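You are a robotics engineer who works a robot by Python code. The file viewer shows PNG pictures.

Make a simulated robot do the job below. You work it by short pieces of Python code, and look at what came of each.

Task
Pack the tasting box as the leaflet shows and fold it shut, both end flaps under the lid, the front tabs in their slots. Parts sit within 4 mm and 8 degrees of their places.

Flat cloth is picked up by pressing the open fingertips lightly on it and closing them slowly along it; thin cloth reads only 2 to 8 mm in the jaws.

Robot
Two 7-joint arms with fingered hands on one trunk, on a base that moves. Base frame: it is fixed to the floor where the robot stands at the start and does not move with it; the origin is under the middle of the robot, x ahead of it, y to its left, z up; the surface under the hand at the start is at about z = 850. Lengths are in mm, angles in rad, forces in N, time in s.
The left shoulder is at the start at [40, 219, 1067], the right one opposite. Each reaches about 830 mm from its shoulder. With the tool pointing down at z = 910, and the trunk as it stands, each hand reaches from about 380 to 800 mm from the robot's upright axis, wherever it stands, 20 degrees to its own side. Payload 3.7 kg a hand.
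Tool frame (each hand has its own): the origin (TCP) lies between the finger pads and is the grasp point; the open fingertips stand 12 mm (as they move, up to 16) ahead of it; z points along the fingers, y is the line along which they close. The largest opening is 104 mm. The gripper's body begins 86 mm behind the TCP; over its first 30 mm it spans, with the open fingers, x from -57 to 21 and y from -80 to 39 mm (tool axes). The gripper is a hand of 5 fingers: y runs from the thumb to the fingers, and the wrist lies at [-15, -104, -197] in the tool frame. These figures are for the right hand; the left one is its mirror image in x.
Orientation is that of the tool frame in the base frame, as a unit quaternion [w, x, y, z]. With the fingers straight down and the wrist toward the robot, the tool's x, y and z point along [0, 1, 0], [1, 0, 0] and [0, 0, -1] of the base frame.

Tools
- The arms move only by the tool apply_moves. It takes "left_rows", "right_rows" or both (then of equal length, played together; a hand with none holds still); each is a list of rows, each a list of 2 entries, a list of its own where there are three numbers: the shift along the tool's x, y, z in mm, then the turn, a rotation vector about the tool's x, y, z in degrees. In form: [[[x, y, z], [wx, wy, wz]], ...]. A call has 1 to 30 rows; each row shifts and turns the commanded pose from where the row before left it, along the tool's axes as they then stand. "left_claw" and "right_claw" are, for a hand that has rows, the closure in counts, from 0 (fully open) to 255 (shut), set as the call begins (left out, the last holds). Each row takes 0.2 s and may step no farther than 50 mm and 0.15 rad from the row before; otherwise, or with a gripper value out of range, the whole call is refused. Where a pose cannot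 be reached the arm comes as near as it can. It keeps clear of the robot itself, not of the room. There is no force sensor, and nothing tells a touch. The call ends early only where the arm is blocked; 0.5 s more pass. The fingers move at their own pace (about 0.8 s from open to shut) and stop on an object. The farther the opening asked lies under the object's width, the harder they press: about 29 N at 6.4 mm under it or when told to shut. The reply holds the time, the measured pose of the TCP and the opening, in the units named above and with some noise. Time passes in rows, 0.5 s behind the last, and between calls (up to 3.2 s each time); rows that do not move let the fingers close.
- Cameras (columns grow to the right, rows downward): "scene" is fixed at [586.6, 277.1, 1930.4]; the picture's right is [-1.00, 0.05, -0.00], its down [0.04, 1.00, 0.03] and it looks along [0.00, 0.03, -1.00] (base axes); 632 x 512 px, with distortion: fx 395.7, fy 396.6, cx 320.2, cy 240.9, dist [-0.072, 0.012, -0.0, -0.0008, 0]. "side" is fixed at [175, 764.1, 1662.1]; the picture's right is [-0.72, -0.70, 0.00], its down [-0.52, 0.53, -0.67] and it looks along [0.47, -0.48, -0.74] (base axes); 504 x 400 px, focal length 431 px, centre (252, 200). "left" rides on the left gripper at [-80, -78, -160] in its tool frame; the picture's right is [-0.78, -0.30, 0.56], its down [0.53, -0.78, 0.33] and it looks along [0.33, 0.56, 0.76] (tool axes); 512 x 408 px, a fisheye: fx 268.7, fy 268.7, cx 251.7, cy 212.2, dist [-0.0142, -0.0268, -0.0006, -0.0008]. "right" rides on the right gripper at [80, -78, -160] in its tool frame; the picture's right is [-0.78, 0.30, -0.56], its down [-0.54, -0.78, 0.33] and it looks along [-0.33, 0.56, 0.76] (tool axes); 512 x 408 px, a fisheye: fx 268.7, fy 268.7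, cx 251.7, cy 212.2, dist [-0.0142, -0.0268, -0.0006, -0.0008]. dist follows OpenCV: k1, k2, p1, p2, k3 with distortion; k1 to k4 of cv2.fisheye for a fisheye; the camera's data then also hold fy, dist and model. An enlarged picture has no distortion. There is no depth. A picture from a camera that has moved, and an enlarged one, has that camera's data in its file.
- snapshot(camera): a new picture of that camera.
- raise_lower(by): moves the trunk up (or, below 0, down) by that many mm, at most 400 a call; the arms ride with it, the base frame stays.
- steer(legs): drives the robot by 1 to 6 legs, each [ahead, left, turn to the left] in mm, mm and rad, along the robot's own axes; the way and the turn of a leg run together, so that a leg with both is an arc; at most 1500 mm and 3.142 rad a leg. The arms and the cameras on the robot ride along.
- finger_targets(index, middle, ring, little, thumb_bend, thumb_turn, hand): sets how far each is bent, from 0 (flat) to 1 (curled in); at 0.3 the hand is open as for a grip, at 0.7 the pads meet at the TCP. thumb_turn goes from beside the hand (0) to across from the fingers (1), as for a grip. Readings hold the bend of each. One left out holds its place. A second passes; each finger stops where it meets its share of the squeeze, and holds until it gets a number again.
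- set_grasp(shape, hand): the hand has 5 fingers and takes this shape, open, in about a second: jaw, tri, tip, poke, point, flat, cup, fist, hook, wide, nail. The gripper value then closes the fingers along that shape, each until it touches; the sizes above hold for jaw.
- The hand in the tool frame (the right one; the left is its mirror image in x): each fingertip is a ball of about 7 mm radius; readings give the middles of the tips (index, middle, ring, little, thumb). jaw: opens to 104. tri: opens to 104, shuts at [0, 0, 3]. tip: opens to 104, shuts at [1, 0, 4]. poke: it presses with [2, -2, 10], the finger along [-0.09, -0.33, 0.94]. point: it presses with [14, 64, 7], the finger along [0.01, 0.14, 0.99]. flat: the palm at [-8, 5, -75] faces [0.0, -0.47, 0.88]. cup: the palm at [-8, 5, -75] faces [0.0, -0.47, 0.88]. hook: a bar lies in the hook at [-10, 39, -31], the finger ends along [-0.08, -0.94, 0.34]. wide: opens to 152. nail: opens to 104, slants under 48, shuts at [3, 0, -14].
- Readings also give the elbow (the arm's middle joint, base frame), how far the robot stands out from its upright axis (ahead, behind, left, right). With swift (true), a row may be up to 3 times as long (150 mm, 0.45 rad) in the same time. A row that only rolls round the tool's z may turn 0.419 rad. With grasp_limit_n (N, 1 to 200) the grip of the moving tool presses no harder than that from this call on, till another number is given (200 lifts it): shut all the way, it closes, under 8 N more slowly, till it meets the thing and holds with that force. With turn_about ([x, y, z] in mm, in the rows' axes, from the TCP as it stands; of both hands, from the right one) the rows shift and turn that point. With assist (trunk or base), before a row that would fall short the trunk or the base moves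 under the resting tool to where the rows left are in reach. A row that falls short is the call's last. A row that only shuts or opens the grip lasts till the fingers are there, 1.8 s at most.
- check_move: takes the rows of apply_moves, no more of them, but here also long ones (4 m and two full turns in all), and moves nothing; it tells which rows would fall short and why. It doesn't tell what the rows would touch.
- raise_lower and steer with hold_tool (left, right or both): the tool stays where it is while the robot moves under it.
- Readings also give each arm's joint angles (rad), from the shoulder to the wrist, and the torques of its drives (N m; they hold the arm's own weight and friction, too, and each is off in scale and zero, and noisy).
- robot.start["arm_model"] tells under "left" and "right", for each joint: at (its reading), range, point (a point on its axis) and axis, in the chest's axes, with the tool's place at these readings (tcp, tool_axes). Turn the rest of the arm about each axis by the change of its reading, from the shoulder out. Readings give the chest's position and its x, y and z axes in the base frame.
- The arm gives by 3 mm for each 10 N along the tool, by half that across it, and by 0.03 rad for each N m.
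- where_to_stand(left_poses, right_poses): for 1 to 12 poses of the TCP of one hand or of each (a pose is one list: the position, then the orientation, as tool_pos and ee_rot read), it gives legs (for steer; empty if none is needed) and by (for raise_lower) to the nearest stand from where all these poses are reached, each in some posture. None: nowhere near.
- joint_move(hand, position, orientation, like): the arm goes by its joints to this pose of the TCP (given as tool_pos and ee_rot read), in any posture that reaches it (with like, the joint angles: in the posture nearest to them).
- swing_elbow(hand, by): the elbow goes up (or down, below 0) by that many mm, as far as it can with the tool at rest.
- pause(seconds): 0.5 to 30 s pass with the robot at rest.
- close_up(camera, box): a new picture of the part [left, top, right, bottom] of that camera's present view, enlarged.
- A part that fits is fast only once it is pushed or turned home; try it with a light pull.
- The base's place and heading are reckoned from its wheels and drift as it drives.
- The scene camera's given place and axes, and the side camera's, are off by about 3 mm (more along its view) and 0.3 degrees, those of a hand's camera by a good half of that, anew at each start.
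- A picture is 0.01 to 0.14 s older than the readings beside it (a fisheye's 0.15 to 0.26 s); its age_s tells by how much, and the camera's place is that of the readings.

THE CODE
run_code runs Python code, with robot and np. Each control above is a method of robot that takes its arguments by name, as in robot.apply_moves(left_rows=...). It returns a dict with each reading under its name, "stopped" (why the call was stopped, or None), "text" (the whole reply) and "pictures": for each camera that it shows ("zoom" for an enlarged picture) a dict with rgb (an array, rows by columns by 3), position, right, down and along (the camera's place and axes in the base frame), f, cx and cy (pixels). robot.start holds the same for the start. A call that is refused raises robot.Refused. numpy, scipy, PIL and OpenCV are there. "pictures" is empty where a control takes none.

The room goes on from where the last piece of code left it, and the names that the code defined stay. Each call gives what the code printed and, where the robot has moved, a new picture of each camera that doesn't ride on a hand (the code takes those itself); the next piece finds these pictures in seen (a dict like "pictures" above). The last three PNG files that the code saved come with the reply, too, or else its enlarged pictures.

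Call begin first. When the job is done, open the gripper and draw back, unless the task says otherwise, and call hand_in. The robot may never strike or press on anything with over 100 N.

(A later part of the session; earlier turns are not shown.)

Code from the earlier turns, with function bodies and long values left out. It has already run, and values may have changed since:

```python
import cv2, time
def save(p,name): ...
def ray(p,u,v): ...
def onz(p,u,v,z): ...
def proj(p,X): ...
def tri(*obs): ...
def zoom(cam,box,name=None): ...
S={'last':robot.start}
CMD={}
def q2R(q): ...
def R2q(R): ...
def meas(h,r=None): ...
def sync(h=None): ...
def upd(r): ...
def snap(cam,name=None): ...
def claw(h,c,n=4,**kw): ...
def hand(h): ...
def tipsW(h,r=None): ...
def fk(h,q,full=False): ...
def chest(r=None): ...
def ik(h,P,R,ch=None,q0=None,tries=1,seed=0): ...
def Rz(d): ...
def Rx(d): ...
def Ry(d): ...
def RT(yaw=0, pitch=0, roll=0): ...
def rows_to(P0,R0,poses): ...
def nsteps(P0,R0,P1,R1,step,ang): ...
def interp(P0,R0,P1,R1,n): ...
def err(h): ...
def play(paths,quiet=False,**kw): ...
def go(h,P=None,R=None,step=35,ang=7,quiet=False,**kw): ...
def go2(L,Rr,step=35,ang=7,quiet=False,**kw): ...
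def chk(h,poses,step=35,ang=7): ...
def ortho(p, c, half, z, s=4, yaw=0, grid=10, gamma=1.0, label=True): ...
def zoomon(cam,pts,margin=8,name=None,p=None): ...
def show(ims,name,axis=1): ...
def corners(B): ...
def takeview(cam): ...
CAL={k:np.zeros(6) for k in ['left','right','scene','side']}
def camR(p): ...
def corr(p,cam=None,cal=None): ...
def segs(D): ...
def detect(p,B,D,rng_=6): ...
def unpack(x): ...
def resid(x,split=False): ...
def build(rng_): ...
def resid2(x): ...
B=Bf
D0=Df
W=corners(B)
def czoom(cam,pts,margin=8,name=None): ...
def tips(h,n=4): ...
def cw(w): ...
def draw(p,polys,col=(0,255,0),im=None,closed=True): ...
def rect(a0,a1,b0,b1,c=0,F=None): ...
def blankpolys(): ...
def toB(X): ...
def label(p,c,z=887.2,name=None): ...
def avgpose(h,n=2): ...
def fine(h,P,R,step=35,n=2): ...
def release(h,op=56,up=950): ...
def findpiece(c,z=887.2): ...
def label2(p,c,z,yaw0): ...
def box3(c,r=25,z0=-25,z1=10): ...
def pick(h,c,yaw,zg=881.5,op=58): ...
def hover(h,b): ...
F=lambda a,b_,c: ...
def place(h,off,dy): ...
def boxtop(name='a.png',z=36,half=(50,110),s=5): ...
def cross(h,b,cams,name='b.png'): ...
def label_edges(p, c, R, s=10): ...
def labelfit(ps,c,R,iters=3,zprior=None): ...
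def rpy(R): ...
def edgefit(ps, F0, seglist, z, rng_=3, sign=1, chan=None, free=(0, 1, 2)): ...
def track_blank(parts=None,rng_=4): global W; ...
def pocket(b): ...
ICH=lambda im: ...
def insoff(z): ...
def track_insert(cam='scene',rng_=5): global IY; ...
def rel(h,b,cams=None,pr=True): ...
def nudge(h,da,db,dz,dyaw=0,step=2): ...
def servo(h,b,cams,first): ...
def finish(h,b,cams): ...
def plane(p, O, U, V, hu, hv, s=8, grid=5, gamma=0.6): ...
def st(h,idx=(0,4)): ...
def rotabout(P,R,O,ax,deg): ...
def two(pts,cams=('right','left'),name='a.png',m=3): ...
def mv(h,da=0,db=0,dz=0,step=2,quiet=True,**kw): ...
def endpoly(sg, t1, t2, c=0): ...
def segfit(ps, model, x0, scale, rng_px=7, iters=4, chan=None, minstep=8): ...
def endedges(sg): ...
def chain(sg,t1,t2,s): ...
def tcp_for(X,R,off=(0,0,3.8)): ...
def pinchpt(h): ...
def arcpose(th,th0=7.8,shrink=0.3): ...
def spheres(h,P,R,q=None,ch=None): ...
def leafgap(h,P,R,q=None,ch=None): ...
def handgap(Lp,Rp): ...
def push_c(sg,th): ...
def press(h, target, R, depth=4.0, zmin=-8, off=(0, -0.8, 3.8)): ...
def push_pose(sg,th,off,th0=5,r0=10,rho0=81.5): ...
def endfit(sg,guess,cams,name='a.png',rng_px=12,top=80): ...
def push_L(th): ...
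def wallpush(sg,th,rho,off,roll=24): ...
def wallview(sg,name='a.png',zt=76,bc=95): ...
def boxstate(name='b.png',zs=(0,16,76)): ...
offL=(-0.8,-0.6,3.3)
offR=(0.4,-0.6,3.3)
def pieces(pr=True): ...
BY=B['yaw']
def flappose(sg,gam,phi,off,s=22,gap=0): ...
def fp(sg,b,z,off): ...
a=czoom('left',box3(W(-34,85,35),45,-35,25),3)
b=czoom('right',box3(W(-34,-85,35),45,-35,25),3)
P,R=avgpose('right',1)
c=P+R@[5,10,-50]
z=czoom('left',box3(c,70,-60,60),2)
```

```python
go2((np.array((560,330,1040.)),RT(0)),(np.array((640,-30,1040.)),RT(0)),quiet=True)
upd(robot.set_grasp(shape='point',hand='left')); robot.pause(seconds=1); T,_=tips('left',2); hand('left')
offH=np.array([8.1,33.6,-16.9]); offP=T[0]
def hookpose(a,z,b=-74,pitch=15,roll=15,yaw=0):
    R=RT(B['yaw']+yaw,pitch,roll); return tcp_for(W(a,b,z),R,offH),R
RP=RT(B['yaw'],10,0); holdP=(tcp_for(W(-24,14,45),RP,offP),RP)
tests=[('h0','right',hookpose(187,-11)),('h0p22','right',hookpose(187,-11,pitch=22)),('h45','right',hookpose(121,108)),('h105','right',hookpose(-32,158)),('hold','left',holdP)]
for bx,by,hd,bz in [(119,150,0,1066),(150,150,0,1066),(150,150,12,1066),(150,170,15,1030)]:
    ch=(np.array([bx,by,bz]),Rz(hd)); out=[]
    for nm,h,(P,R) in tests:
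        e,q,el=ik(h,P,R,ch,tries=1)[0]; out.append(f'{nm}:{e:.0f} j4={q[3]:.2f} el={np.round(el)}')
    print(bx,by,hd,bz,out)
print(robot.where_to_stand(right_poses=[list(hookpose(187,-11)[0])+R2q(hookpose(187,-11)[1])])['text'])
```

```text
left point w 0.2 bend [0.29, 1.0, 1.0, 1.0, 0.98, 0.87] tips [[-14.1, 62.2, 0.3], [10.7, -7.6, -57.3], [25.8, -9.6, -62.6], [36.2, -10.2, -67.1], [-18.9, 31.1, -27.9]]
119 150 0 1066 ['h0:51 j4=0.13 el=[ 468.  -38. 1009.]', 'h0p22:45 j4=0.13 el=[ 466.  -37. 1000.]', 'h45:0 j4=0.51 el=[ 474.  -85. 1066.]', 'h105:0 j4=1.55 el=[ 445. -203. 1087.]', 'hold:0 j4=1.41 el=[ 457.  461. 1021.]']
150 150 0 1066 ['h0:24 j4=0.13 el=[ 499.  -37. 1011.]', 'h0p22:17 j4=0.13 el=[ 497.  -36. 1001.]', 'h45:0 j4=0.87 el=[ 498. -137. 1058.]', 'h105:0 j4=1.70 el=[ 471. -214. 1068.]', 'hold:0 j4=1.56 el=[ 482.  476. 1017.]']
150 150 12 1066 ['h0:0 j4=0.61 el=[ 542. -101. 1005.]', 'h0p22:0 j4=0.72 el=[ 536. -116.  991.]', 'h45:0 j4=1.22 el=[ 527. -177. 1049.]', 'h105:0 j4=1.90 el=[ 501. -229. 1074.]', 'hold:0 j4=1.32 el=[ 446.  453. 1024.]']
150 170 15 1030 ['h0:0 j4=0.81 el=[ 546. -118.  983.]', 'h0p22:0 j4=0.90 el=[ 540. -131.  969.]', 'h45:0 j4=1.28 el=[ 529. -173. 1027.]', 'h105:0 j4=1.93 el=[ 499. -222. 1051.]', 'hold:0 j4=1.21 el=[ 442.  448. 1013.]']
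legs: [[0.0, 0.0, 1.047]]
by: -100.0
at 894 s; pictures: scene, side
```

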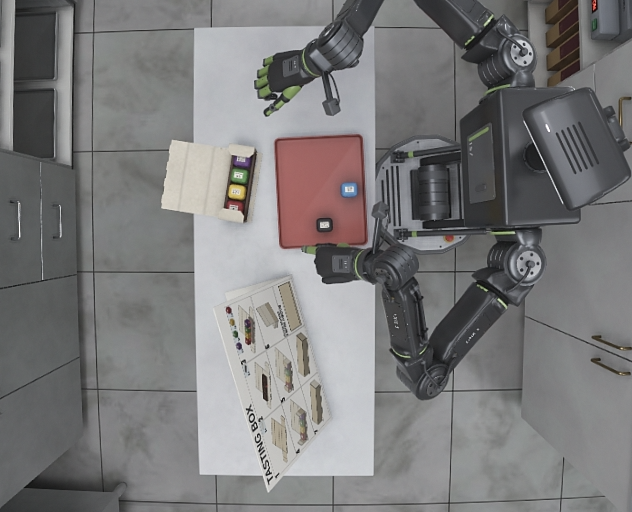

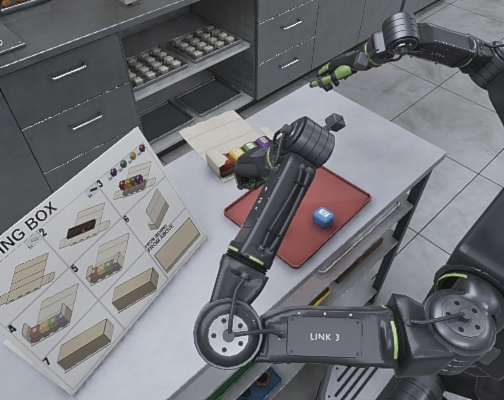

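```python
import inspect
print(S['last']['text'])
p=snap('side'); q=snap('scene'); show([cv2.resize(p['rgb'],None,fx=1.6,fy=1.6),cv2.resize(q['rgb'],None,fx=1.25,fy=1.25)],'a.png')
z=czoom('side',rect(-90,180,-120,120)+rect(-90,10,-120,120,80),5,'b.png')
```

```text
clock: 893.9
left_tool_pos: [562.1, 330.8, 1040.3]
left_ee_rot: [0.002, 0.709, 0.705, -0.001]
left_gripper_width: 0.2
left_shape: point
left_bend: [0.29, 1.0, 1.0, 1.0, 0.98, 0.87]
left_fingertips: [[-14.1, 62.2, 0.3], [10.7, -7.6, -57.3], [25.8, -9.6, -62.6], [36.2, -10.2, -67.1], [-18.9, 31.1, -27.9]]
left_joint angles: [1.632, 0.846, -1.031, 2.093, 1.278, -1.812, 1.103]
left_joint torques: [11.02, -1.01, 5.78, -1.7, -0.65, 0.31, 0.05]
left_elbow: [378.1, 593.1, 1095.8]
right_tool_pos: [640.2, -29.4, 1042.3]
right_ee_rot: [-0.001, 0.707, 0.708, -0.001]
right_gripper_width: 39.9
right_shape: hook
right_bend: [0.59, 0.52, 0.58, 0.68, 0.74, 0.13]
right_fingertips: [[8.1, 33.6, -16.9], [-10.2, 37.5, -10.1], [-27.9, 31.4, -15.0], [-46.8, 21.2, -30.1], [50.0, 48.9, -42.5]]
right_joint angles: [1.761, 0.763, -1.272, 1.791, -1.892, 1.616, -2.171]
right_joint torques: [13.84, -2.07, 4.23, 0.76, -0.34, -0.49, 0.21]
right_elbow: [393.6, -278.7, 1127.2]
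trunk travel left (down, up): [-311.0, 161.0]
robot x, y, heading: [115.7, 151.4, -0.003]
stands out: [601.0, 393.0, 519.0, 497.0]
chest position: [118.8, 148.7, 1072.9]
chest axes: [[1.0, 0.0, -0.0018], [0.0, 1.0, -0.0001], [0.0018, 0.0001, 1.0]]
at 894 s; pictures: a.png, b.png
```

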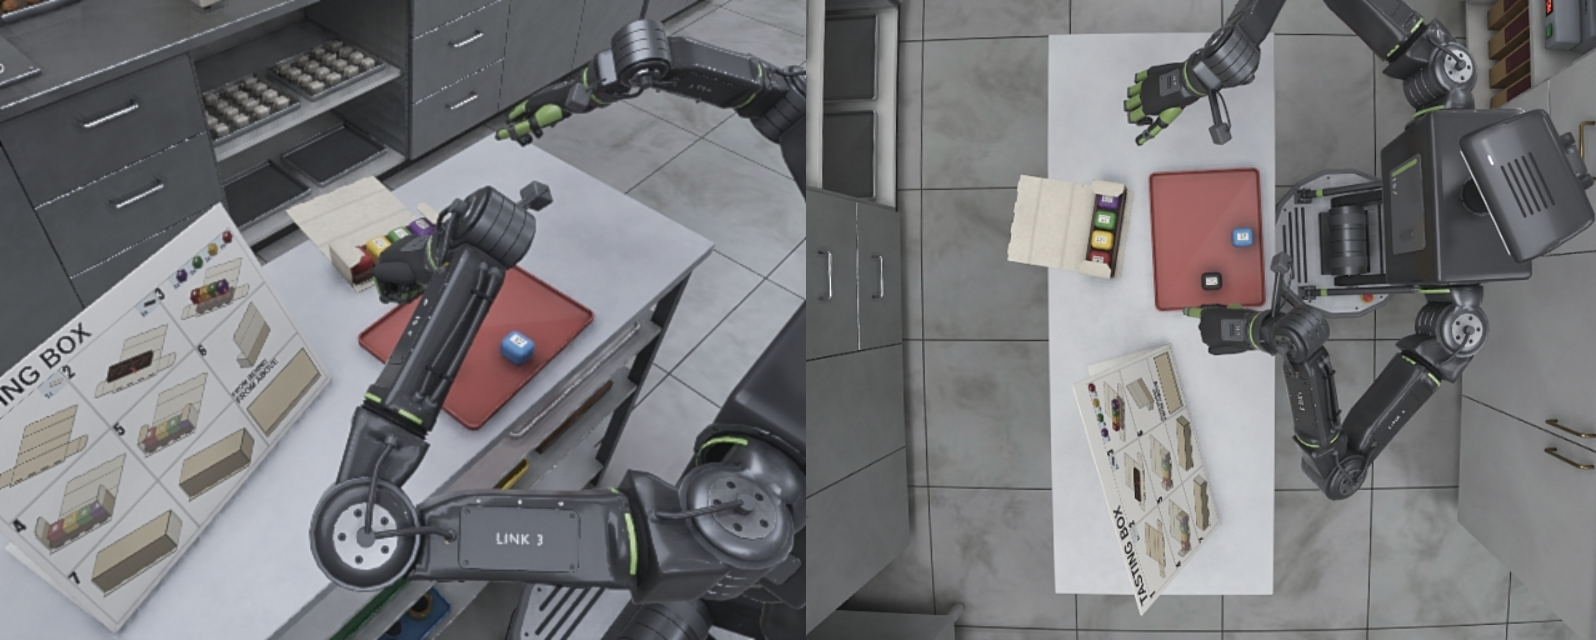

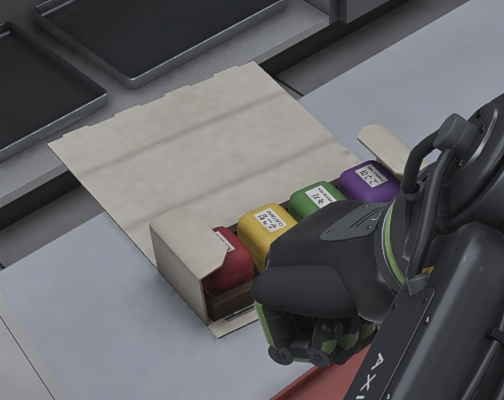

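```python
B_old=dict(B); CAL_old={k:v.copy() for k,v in CAL.items()}
r=upd(robot.steer(legs=[[0,0,0.22],[32,0,0]])); sync()
print(r['text'])
```

```text
clock: 896.1
left_tool_pos: [543.7, 431.6, 1037.9]
left_ee_rot: [0.001, 0.627, 0.779, -0.001]
left_gripper_width: 0.2
left_shape: point
left_bend: [0.29, 1.0, 1.0, 1.0, 0.98, 0.87]
left_fingertips: [[-14.1, 62.2, 0.3], [10.7, -7.6, -57.3], [25.8, -9.6, -62.6], [36.2, -10.2, -67.1], [-18.9, 31.1, -27.9]]
left_joint angles: [1.632, 0.846, -1.031, 2.093, 1.278, -1.812, 1.103]
left_joint torques: [11.61, -0.6, 6.4, -1.42, -0.56, 0.28, 0.1]
left_elbow: [306.1, 648.6, 1097.1]
right_tool_pos: [697.7, 96.4, 1039.9]
right_ee_rot: [-0.001, 0.625, 0.781, -0.001]
right_gripper_width: 39.9
right_shape: hook
right_bend: [0.59, 0.52, 0.58, 0.68, 0.74, 0.13]
right_fingertips: [[8.1, 33.6, -16.9], [-10.2, 37.5, -10.1], [-27.9, 31.4, -15.0], [-46.8, 21.2, -30.1], [50.0, 48.9, -42.5]]
right_joint angles: [1.761, 0.761, -1.272, 1.792, -1.892, 1.616, -2.168]
right_joint torques: [14.43, -1.92, 4.45, 0.73, -0.27, -0.4, 0.26]
right_elbow: [508.7, -197.2, 1124.4]
trunk travel left (down, up): [-311.0, 161.0]
robot x, y, heading: [148.2, 151.9, 0.22]
stands out: [602.0, 393.0, 519.0, 497.0]
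chest position: [151.2, 156.5, 1072.9]
chest axes: [[0.9757, 0.219, -0.0026], [-0.219, 0.9757, -0.0001], [0.0025, 0.0007, 1.0]]
at 896 s; pictures: scene, side
```

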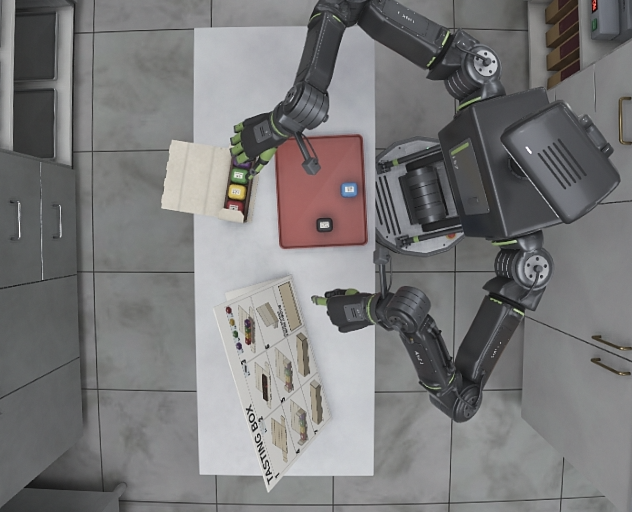

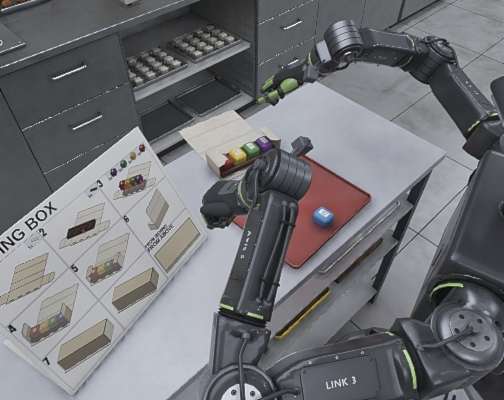

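```python
R0=RT(B['yaw'])
Lp=(np.array([660,235,1000.]),RT(0)); Rp=(np.array([680,-70,1040.]),RT(5))
print(handgap(Lp,Rp), leafgap('left',*Lp))
go('right',*Rp,step=30); go('left',*Lp,step=30)
zl=czoom('left',rect(-85,180,-105,105)+rect(-85,10,-105,105,60),5)
zs=czoom('scene',rect(-85,180,-105,105)+rect(-85,10,-105,105,60),5)
show([draw(zl,blankpolys()),draw(zs,blankpolys())],'a.png')
```

```text
109.83767246266044 146.64610366065116
right at [ 678.6  -68.7 1039.7] err [-1.4  1.3 -0.3] [-0.2  0.1  0.1]
left at [ 658.8  233.3 1002.5] err [-1.2 -1.7  2.5] [ 0.1 -0.4  0.2]
at 901 s; pictures: scene, side, a.png
```

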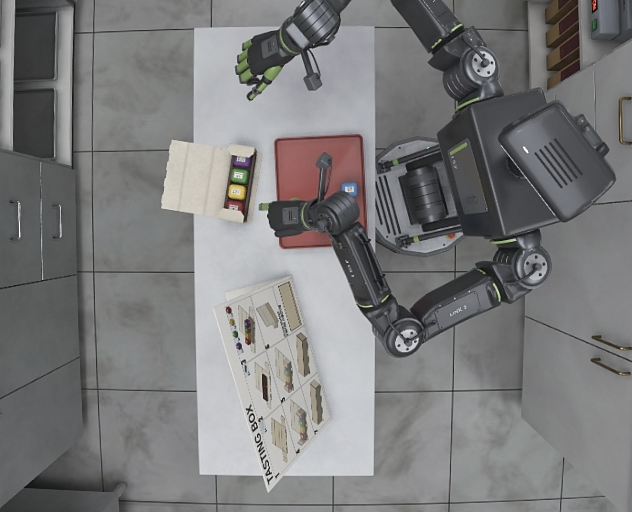

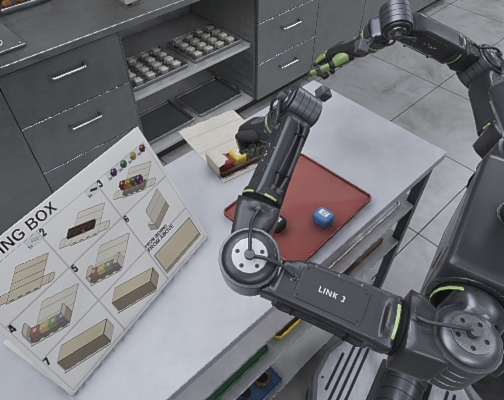

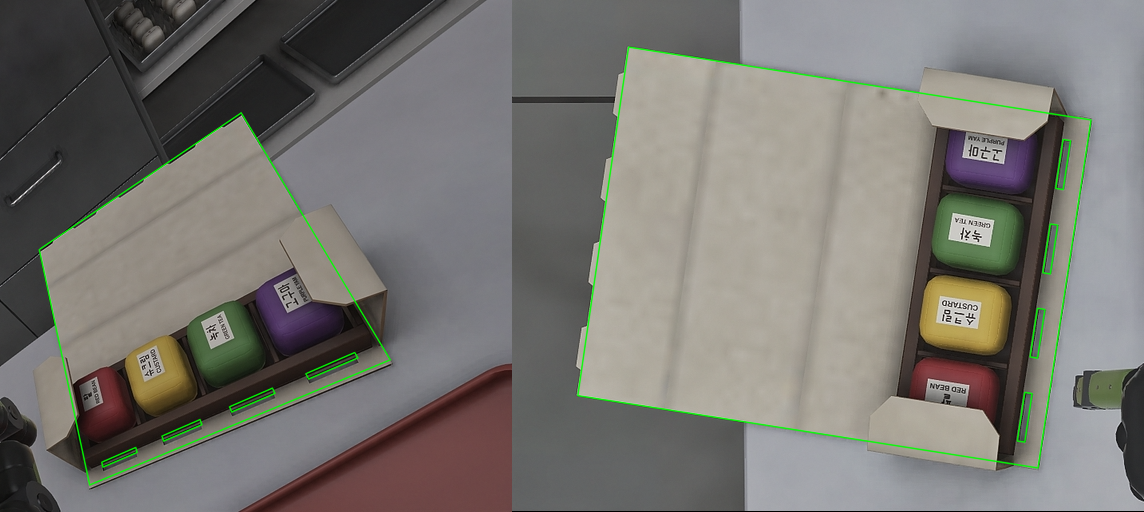

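```python
sg=[segs(D0)[i] for i in [0,1,2,6,7]]
def fitcam(cam,rng_=4):
    ps=[czoom(cam,rect(-85,-55,-100,100),4),czoom(cam,rect(0,180,-100,100),4)]
    return edgefit(ps,((B['x'],B['y']),B['yaw']),sg,B['z'],rng_),ps
print('scene',fitcam('scene')[0])
f,ps=fitcam('left'); print('left',f)
im1=ortho(ps[0],W(-70,0),(16,105),B['z'],s=6,yaw=B['yaw'])
go('left',[720,190,1010],RT(-12),step=30); robot.pause(seconds=0.5)
f,ps=fitcam('left'); print('left',f)
im2=ortho(ps[0],W(-70,0),(16,105),B['z'],s=6,yaw=B['yaw'])
go('left',[650,150,980],RT(-12),step=30); robot.pause(seconds=0.5)
f,ps=fitcam('left'); print('left',f)
im3=ortho(ps[0],W(-70,0),(16,105),B['z'],s=6,yaw=B['yaw'])
show([im1,im2,im3],'a.png',0)
```

```text
scene (array([ 0.1, -0. , -0. ]), 79, 0.042934724694873694)
left (array([-2.4,  0.2,  0.1]), 77, 0.10135706468182093)
left at [ 717.9  188.2 1010.9] err [-2.1 -1.8  0.9] [ 0.2 -0.  -0. ]
left (array([-1. ,  1.1, -0.2]), 63, 0.04097568749550362)
left at [648.  147.6 981.8] err [-2.  -2.4  1.8] [ 0.1 -0.5  0.1]
left (array([ 1.4, -0.5, -0.2]), 57, 0.075746564037658)
at 904 s; pictures: scene, side, a.png
```

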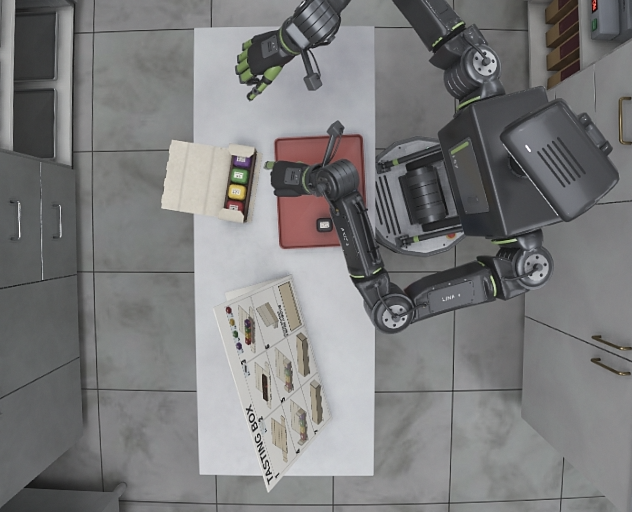

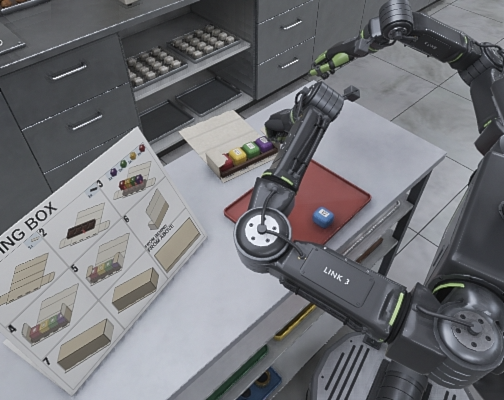

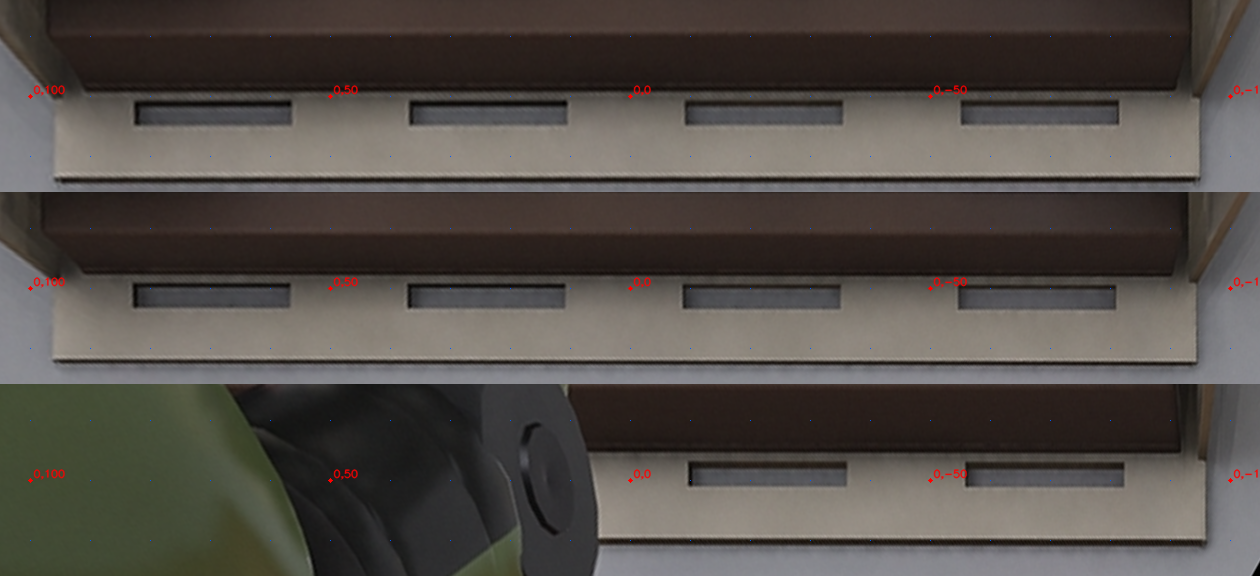

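```python
res=[]
for P,yw in [([680,215,990],-12),([720,190,1010],-12),([660,235,1000],0),([700,250,980],-25)]:
    go('left',P,RT(yw),step=30,quiet=True); upd(robot.pause(seconds=1.5))
    a=[fitcam('left')[0][0] for k in range(3)]; print(P,np.round(a,2).tolist()); res+=a
print(np.mean(res,0),np.std(res,0))
```

```text
[680, 215, 990] [[0.83, 0.38, 0.01], [0.83, 0.37, 0.01], [0.83, 0.38, 0.01]]
[720, 190, 1010] [[-0.39, 0.76, -0.14], [-0.39, 0.76, -0.14], [-0.39, 0.76, -0.13]]
[660, 235, 1000] [[-0.39, 0.47, -0.02], [-0.38, 0.48, -0.03], [-0.39, 0.48, -0.03]]
[700, 250, 980] [[1.64, -0.34, -0.14], [1.64, -0.33, -0.15], [1.64, -0.33, -0.15]]
[ 0.4  0.3 -0.1] [0.9 0.4 0.1]
at 915 s; pictures: scene, side, 1459_zoom.png, 1461_zoom.png, 1463_zoom.png
```

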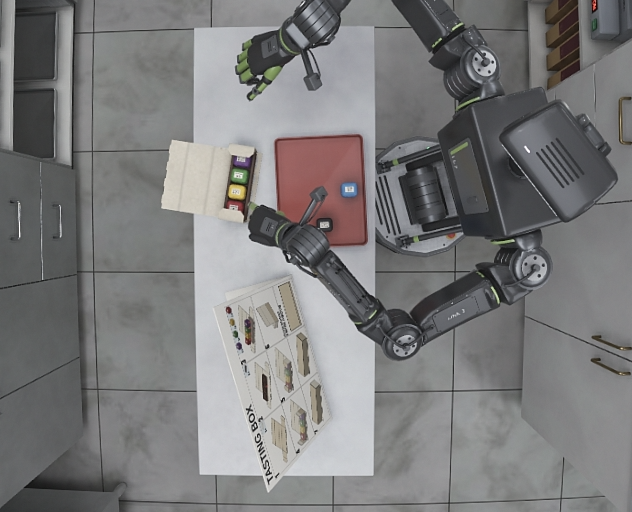

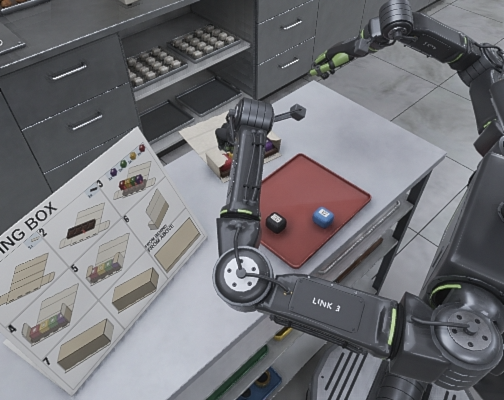

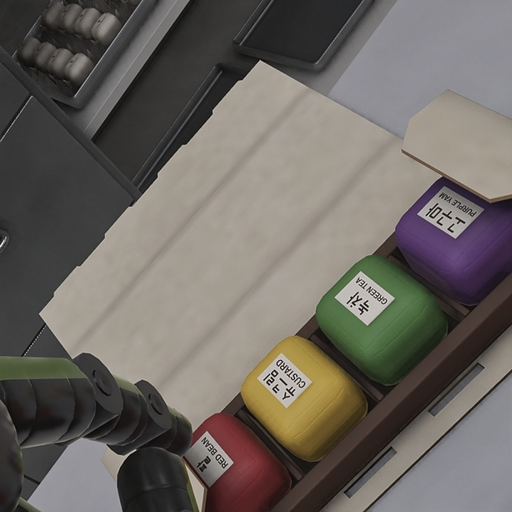

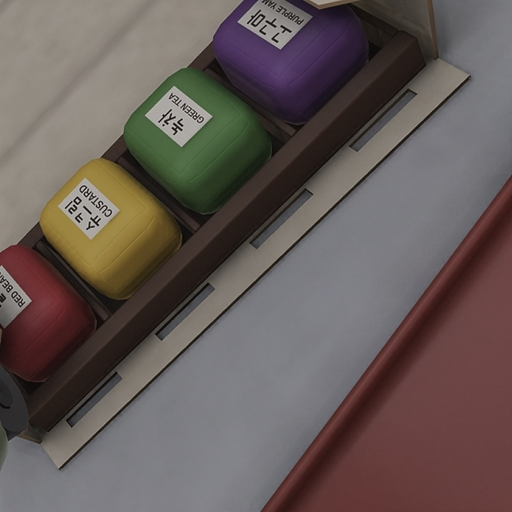

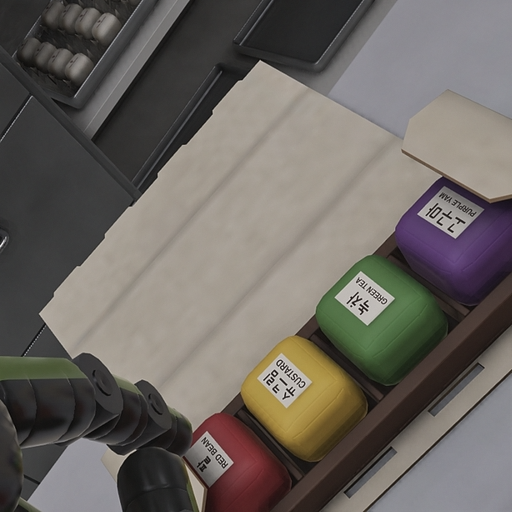

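```python
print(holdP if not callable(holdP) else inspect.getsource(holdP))
L1,L2,L3,L3t=50.3,72.0,47.5,50.0; H1=np.array([1.7,-0.8])
def chain(t1,t2,t3):
    u=lambda t:np.array([np.cos(np.radians(t)),np.sin(np.radians(t))])
    h2=H1+L1*u(t1); h3=h2+L2*u(t1+t2); d=u(t1+t2+t3)
    return H1,h2,h3,h3+L3*d,d
def ballpos(t1,t2,t3,s=38,r=8.3):
    _,h2,h3,e,d=chain(t1,t2,t3); n=np.array([d[1],-d[0]]); return h3+s*d+r*n
def panels(t1,t2,t3):
    c=chain(t1,t2,t3)[:4]
    return [[W(p[0],-95,p[1]),W(q[0],-95,q[1]),W(q[0],95,q[1]),W(p[0],95,p[1])] for p,q in zip(c[:-1],c[1:])]
def panelpts(t1,t2,t3):
    c=chain(t1,t2,t3)[:4]
    return np.array([W(*(lambda x:(x[0],b,x[1]))(p+(q-p)*t)) for p,q in zip(c[:-1],c[1:]) for t in np.linspace(0,1,12) for b in np.linspace(-95,95,30)])
def holdpose(a=-24,b=20,c=45,pitch=25,yaw=-20,roll=-15):
    R=RT(B['yaw']+yaw,pitch,roll); return tcp_for(W(a,b,c),R,offP),R
for pitch,yaw,roll in [(10,0,0),(25,0,-10),(25,-20,-10),(25,-30,0),(30,-15,-15)]:
    Lp=holdpose(pitch=pitch,yaw=yaw,roll=roll); e,q,el=ik('left',*Lp)[0]
    out=[]
    for t in [(0,0,0),(30,12,5),(60,14,5),(90,14,5),(91,25,8),(91,35,10),(91,45,12)]:
        a,c=ballpos(*t); Rp=hookpose(a,c); PP=panelpts(*t)
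        sp=spheres('left',*Lp)[2:]+[(Lp[0]+Lp[1]@(np.array(offP)-k*np.array([-0.01,.14,.99])),11) for k in (0,25,50,75,90)]
        out.append((int(handgap(Lp,Rp)),int(min(np.linalg.norm(PP-c_,axis=1).min()-r_ for c_,r_ in sp))))
    print(pitch,yaw,roll,'ik',round(e,1),'leaf',int(leafgap('left',*Lp,q)),'low',int(min(c_[2]-r_ for c_,r_ in spheres('left',*Lp,q))),out)
q=None
for a,c in [(187,70),(187,-11),(166,-11)]+[ballpos(*t) for t in [(30,12,5),(60,14,5),(90,14,5),(91,35,10),(91,60,15)]]:
    e,q,el=ik('right',*hookpose(a,c),q0=q)[0]; print(round(a),round(c),round(e,1),np.round(q,2),np.round(el))
```

```text
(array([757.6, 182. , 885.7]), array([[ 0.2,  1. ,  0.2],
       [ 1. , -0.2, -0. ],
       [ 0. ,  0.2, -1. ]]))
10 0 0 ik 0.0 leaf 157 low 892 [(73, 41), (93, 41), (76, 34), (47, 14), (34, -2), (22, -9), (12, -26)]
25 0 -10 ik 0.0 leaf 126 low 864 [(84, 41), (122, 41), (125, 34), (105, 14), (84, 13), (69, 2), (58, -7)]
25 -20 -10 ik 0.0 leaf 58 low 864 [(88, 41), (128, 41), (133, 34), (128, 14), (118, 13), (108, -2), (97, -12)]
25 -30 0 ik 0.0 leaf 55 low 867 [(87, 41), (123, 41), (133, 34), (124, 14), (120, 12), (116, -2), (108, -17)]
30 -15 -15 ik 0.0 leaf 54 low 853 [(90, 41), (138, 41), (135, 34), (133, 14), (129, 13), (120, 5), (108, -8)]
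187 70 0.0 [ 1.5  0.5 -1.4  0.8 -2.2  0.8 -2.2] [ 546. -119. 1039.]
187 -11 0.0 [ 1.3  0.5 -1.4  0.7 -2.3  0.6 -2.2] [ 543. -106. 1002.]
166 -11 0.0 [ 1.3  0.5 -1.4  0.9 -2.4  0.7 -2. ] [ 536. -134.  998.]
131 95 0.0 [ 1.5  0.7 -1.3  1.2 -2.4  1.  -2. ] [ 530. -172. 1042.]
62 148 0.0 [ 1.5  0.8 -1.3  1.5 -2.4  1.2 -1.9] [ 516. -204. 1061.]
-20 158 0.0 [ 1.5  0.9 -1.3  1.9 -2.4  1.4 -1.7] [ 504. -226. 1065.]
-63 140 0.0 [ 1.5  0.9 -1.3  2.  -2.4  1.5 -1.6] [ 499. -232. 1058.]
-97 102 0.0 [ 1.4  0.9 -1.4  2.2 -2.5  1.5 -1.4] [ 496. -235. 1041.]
at 915 s; pictures: none, as the robot has not moved
```

```python
Lp=holdpose(a=-27,b=21,c=45,pitch=20,yaw=0,roll=-10); RL=Lp[1]
go('left',Lp[0]+[0,0,70],RL,step=25)
fine('left',Lp[0]+[0,0,14],RL,step=15); upd(robot.pause(seconds=0.5))
print(st('left'))
two(rect(-85,10,-60,100,0)+rect(-85,10,-60,100,70),('left','side'),'a.png')
```

```text
left at [757.9 186.3 944.4] err [-1.6 -2.3  1.5] [ 0.1  0.1 -0.1]
z 886.8 err [-0.9  0.2 -0.1] w 0.2 tipsT [[-14.1, 62.2, 0.3], [-18.9, 31.1, -27.9]] tipsB [[-28.1, 21.0, 59.3], [-67.2, 21.3, 75.4]]
at 919 s; pictures: scene, side, a.png
```

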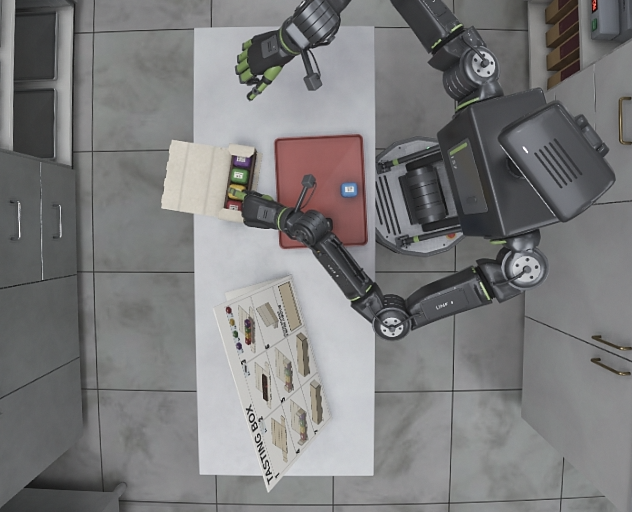

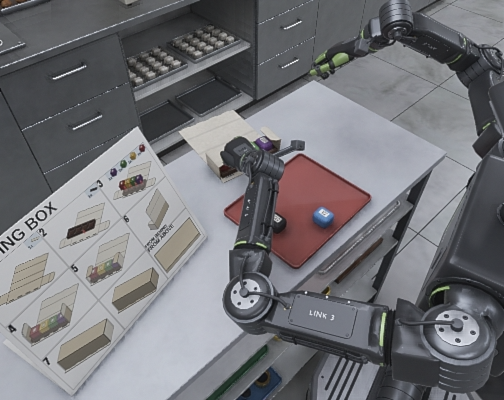

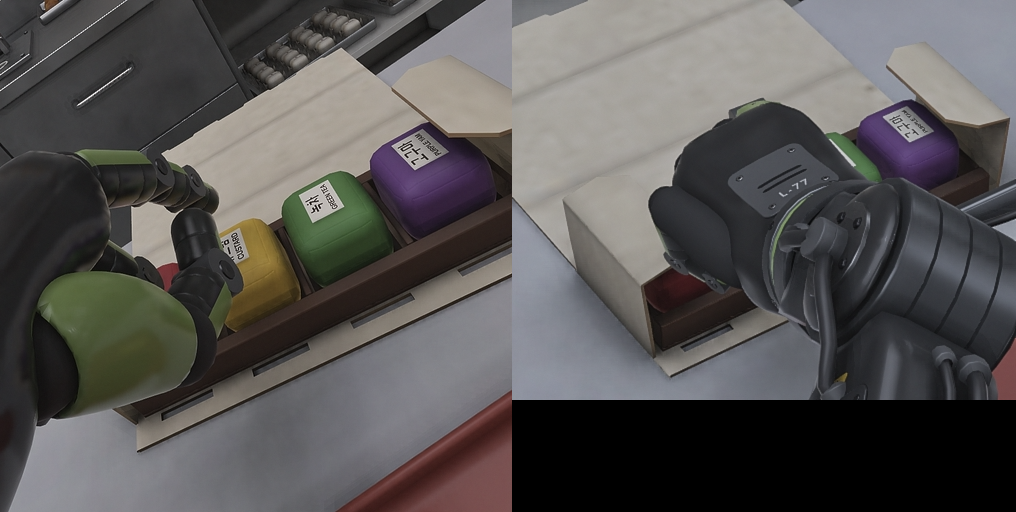

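```python
go('left',Lp[0]+[0,0,3],RL,step=4,quiet=True); print(st('left'))
for k in range(8):
    mv('left',dz=-1.5); print(k,st('left'),S['last']['left_joint torques'][:4])
    if err('left')[0][2]>4: break
```

```text
z 874.4 err [ 0.1 -1.  -1.5] w 0.2 tipsT [[-14.1, 62.2, 0.3], [-18.9, 31.1, -27.9]] tipsB [[-26.9, 20.0, 46.9], [-66.0, 20.4, 63.0]]
0 z 874.7 err [ 0.5 -0.   0.3] w 0.2 tipsT [[-14.1, 62.2, 0.3], [-18.9, 31.1, -27.9]] tipsB [[-26.7, 21.1, 47.2], [-65.8, 21.4, 63.3]] [15.17, -1.75, 7.15, 1.48]
1 z 873.4 err [ 0.1 -1.1  0.5] w 0.2 tipsT [[-14.1, 62.2, 0.3], [-18.9, 31.1, -27.9]] tipsB [[-26.9, 19.9, 45.9], [-66.0, 20.3, 62.0]] [15.23, -1.21, 7.07, 1.32]
2 z 871.7 err [0.3 0.8 0.3] w 0.2 tipsT [[-14.1, 62.2, 0.3], [-18.9, 31.1, -27.9]] tipsB [[-27.1, 21.8, 44.2], [-66.2, 22.2, 60.3]] [14.89, -1.09, 7.23, 1.73]
3 z 870.2 err [ 0.4 -0.9  0.3] w 0.2 tipsT [[-13.7, 62.6, -0.3], [-18.9, 31.1, -27.9]] tipsB [[-26.4, 20.7, 43.3], [-65.7, 20.5, 58.8]] [14.78, -1.56, 6.96, 1.86]
4 z 869.6 err [1.1 1.  1.2] w 0.2 tipsT [[-13.7, 62.6, -0.3], [-18.9, 31.1, -27.9]] tipsB [[-26.2, 22.7, 42.8], [-65.5, 22.6, 58.2]] [14.3, -0.87, 6.56, 1.48]
5 z 867.7 err [-0.7 -0.6  0.8] w 0.2 tipsT [[-14.1, 63.6, -0.8], [-18.9, 31.1, -27.9]] tipsB [[-26.9, 20.5, 42.0], [-67.0, 20.6, 56.3]] [14.36, -1.59, 6.06, 0.92]
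6 z 868.0 err [-0.6 -1.1  2.6] w 0.2 tipsT [[-13.7, 64.6, -0.4], [-18.9, 31.1, -27.9]] tipsB [[-25.7, 20.3, 42.4], [-67.0, 20.1, 56.7]] [13.18, -1.0, 5.13, 0.95]
7 z 867.6 err [-0.6 -0.7  3.7] w 0.2 tipsT [[-13.7, 64.6, -0.4], [-18.9, 31.1, -27.9]] tipsB [[-25.8, 20.7, 42.1], [-67.1, 20.5, 56.3]] [12.32, -1.08, 4.8, 0.81]
at 925 s; pictures: scene, side
```

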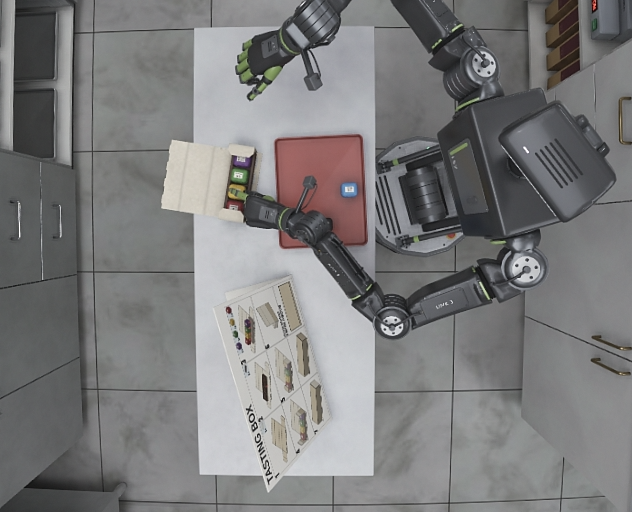

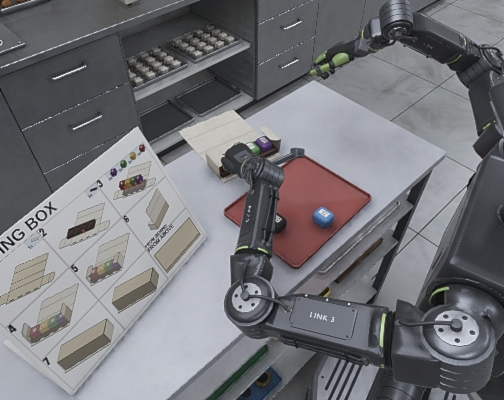

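```python
mv('left',dz=-1.0); print(st('left'),S['last']['left_joint torques'][:4])
p1=hookpose(60,130,b=-90); p2=hookpose(189,40)
print(chk('right',[p1,p2,hookpose(189,-11),hookpose(166,-11)]))
go('right',*p1,step=30); go('right',*p2,step=25); upd(robot.pause(seconds=0.5))
print(st('right',(0,1,2,3,4))); print(st('left'))
pts=rect(100,215,-130,0,0)+rect(100,215,-130,0,70)
two(pts,('left','side','right'),'a.png')
```

```text
z 867.7 err [ 1.2 -0.7  4.8] w 0.2 tipsT [[-14.3, 63.7, -0.8], [-18.9, 31.1, -27.9]] tipsB [[-25.2, 20.5, 42.6], [-65.5, 21.0, 56.5]] [12.01, -1.29, 4.43, 0.94]
every row is in reach
right fingertips at the last pose, as now bent (base frame): [[982.0, 32.0, 841.0], [986.0, 15.0, 831.0], [976.0, -2.0, 829.0], [960.0, -21.0, 836.0], [995.0, 64.0, 879.0]]
right at [847.6  40.3 955.2] err [-0.5  1.1  0.5] [-0.   0.1 -0. ]
right at [976.7  29.7 865.7] err [-0.9  1.   1. ] [0.  0.  0.2]
z 865.5 err [-0.9  0.7  0.8] w 39.9 tipsT [[8.1, 33.6, -16.9], [-10.2, 37.5, -10.1], [-27.9, 31.4, -15.0], [-46.8, 21.2, -30.1], [49.7, 47.8, -42.1]] tipsB [[188.0, -73.4, 40.8], [194.6, -89.4, 30.9], [188.7, -107.7, 29.5], [176.3, -129.9, 36.3], [192.6, -39.7, 78.3]]
z 868.5 err [ 0.9 -0.4  5.6] w 96.1 tipsT [[-14.1, 63.2, -0.1], [-18.9, 31.1, -27.9]] tipsB [[-25.8, 20.9, 42.7], [-66.0, 21.2, 57.4]]
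at 930 s; pictures: scene, side, a.png
```

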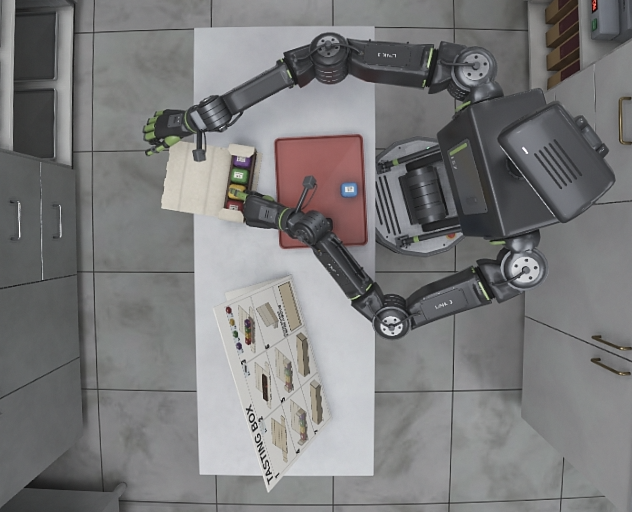

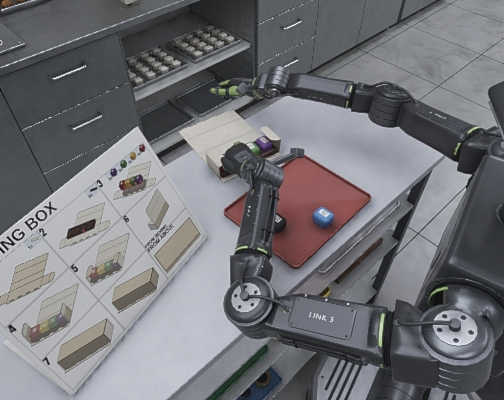

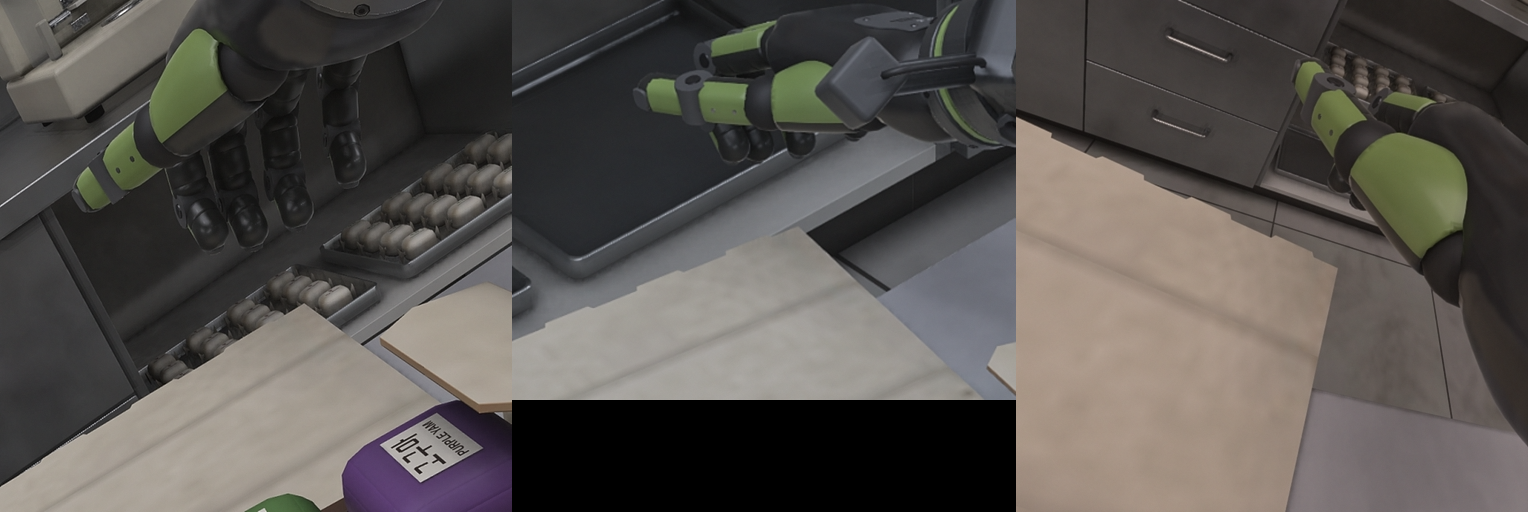

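```python
go('right',*hookpose(189,-12),step=12); print(st('right',(0,1,2,3,4)))
a=two(pts,('left','side'),'a.png')
go('right',*hookpose(166,-12),step=6); upd(robot.pause(seconds=0.5)); print(st('right',(0,1,2,3,4))); print(st('left'))
b=two(rect(100,215,-130,0,-20)+rect(100,215,-130,0,50),('left','side','right'),'b.png')
```

```text
right at [978.8  29.1 812.3] err [ 1.2  0.4 -0.4] [-0.1  0.1 -0. ]
z 812.3 err [ 1.2  0.4 -0.4] w 39.9 tipsT [[8.1, 33.6, -16.9], [-10.2, 37.5, -10.1], [-27.9, 31.4, -15.0], [-46.8, 21.2, -30.1], [49.7, 47.8, -42.1]] tipsB [[190.1, -73.3, -12.4], [196.7, -89.2, -22.3], [190.8, -107.6, -23.7], [178.4, -129.7, -16.9], [194.7, -39.5, 25.1]]
right at [955.6  35.4 812.7] err [0.5 2.1 0. ] [-0.1  0.1 -0.2]
z 812.8 err [0.6 2.3 0.1] w 39.9 tipsT [[7.9, 33.1, -17.2], [-10.2, 37.5, -10.1], [-27.9, 31.4, -15.0], [-46.8, 21.2, -30.1], [49.7, 47.8, -42.1]] tipsB [[165.6, -72.0, -11.9], [172.8, -87.7, -21.9], [166.8, -106.0, -23.3], [154.4, -128.1, -16.5], [171.0, -38.0, 25.6]]
z 868.5 err [ 1.  -0.5  5.6] w 96.0 tipsT [[-14.1, 63.2, -0.1], [-18.9, 31.1, -27.9]] tipsB [[-25.7, 20.8, 42.7], [-65.8, 21.1, 57.4]]
at 934 s; pictures: scene, side, a.png, b.png
```

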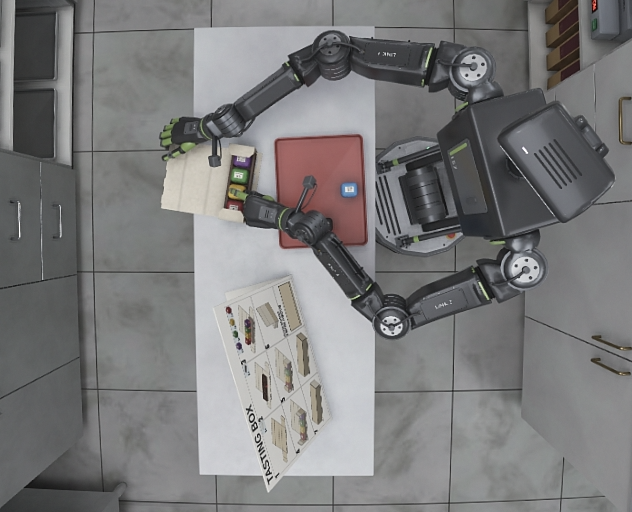

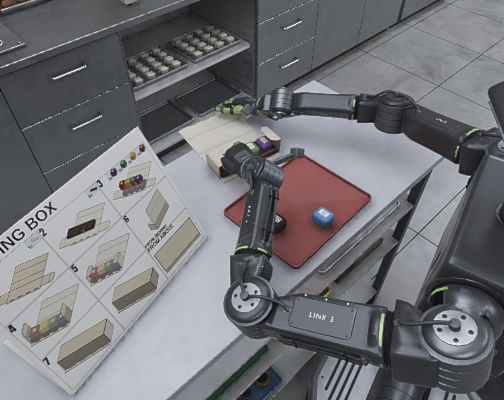

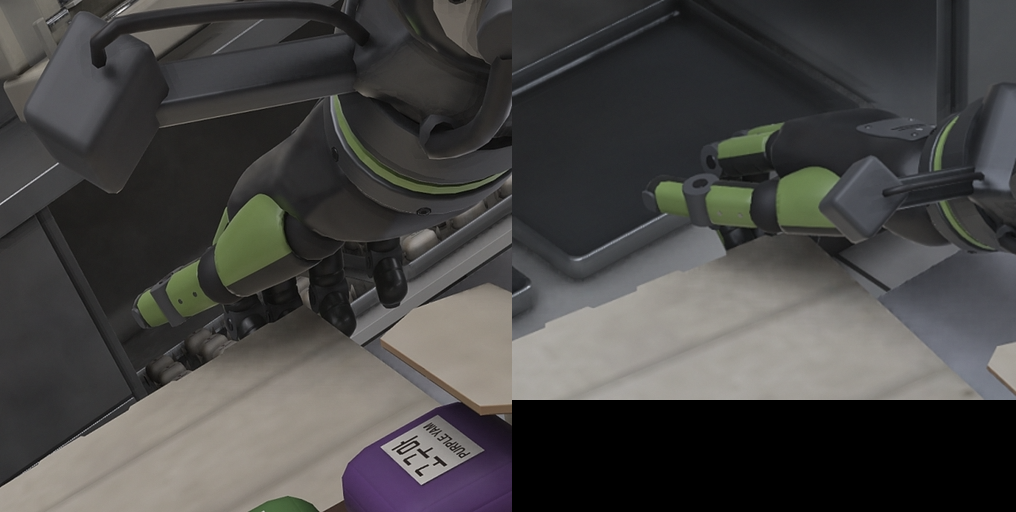

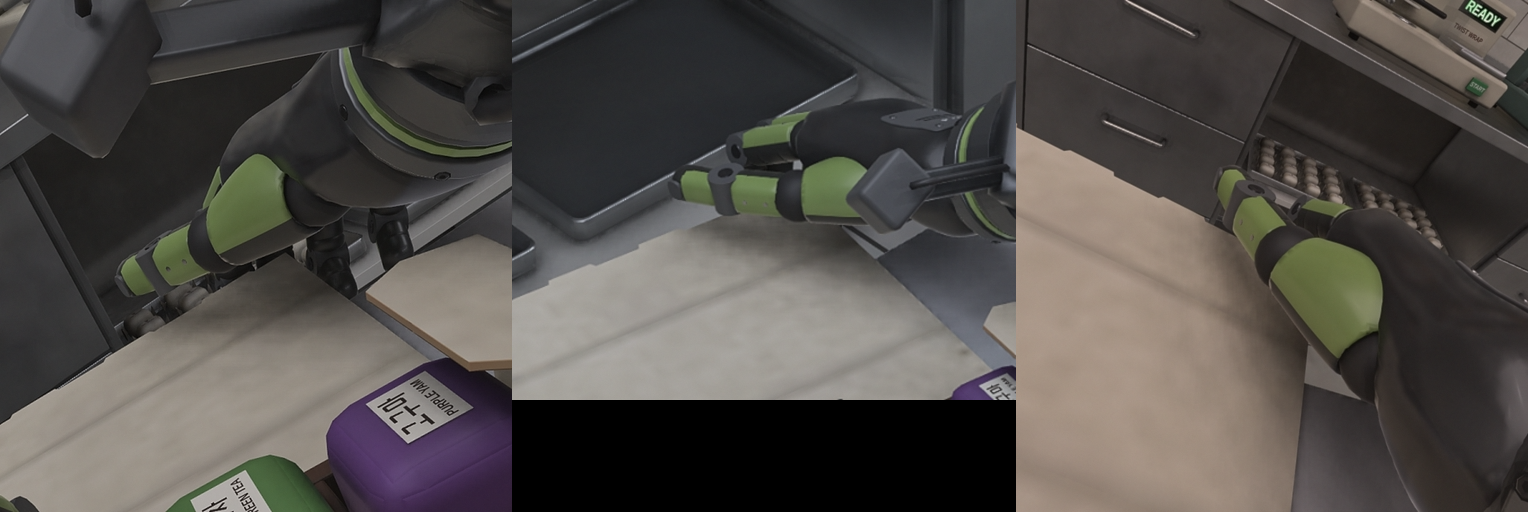

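```python
HK=dict(b=-74,pitch=15,roll=15,yaw=0)
def arc(x0,x1,step=2.5,hk0=None,hk1=None):
    hk0=hk0 or HK; hk1=hk1 or hk0
    x0=np.array(x0,float); x1=np.array(x1,float)
    ts=np.linspace(0,1,200); P=np.array([ballpos(*(x0+(x1-x0)*t)) for t in ts]); L=np.r_[0,np.cumsum(np.linalg.norm(np.diff(P,axis=0),axis=1))]
    n=max(1,int(np.ceil(L[-1]/step))); out=[]
    for l in np.linspace(0,L[-1],n+1)[1:]:
        t=np.interp(l,L,ts); a,c=ballpos(*(x0+(x1-x0)*t)); out.append(hookpose(a,c,**{k:hk0[k]+(hk1[k]-hk0[k])*t for k in hk0}))
    return out
def chainedges(x,sides=(1,-1),top=True):
    c=chain(*x[:3])[:4]; E=[]
    for g in sides:
        E+=[(W(p[0],95*g,p[1]),W(q[0],95*g,q[1])) for p,q in zip(c[:-1],c[1:])]
    if top: E+=[(W(c[3][0],b0,c[3][1]),W(c[3][0],b1,c[3][1])) for b0,b1 in [(95,82),(56,36),(10,-10)]]
    return E
def look(t,cams=('left','side','scene'),name='a.png',over=True):
    pts=sum(panels(*t),[])+rect(-85,5,-102,102)+rect(-70,0,-102,102,55)
    ps=[czoom(c,pts,8) for c in cams]
    if name: show([draw(p,panels(*t)+[rect(-81,1.7,-95,95)]) if over else p['rgb'] for p in ps],name)
    return ps
print(ballpos(0,0,0,42,12),ballpos(21,14,5,40))
play({'right':arc((0,0,0,42,12),(21,14,5,40,8.3))}); upd(robot.pause(seconds=1.0))
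print(st('right',(0,1))); print(st('left'))
ps=look((21,14,5))
```

```text
[166.  -12.8] [143.6  77.9]
right at [932.7  39.3 903.6] err [-0.5  1.4  1.1] [-0.  -0.   0.1]
z 903.3 err [-0.5  1.5  0.8] w 39.9 tipsT [[7.2, 33.1, -16.9], [-10.2, 37.5, -10.1]] tipsB [[142.4, -73.4, 78.3], [149.5, -88.4, 68.7]]
z 868.8 err [ 0.7 -0.4  5.9] w 0.0 tipsT [[-14.1, 63.3, 0.0], [-18.9, 31.1, -27.9]] tipsB [[-26.0, 20.9, 43.1], [-66.3, 21.2, 57.7]]
at 943 s; pictures: scene, side, a.png
```

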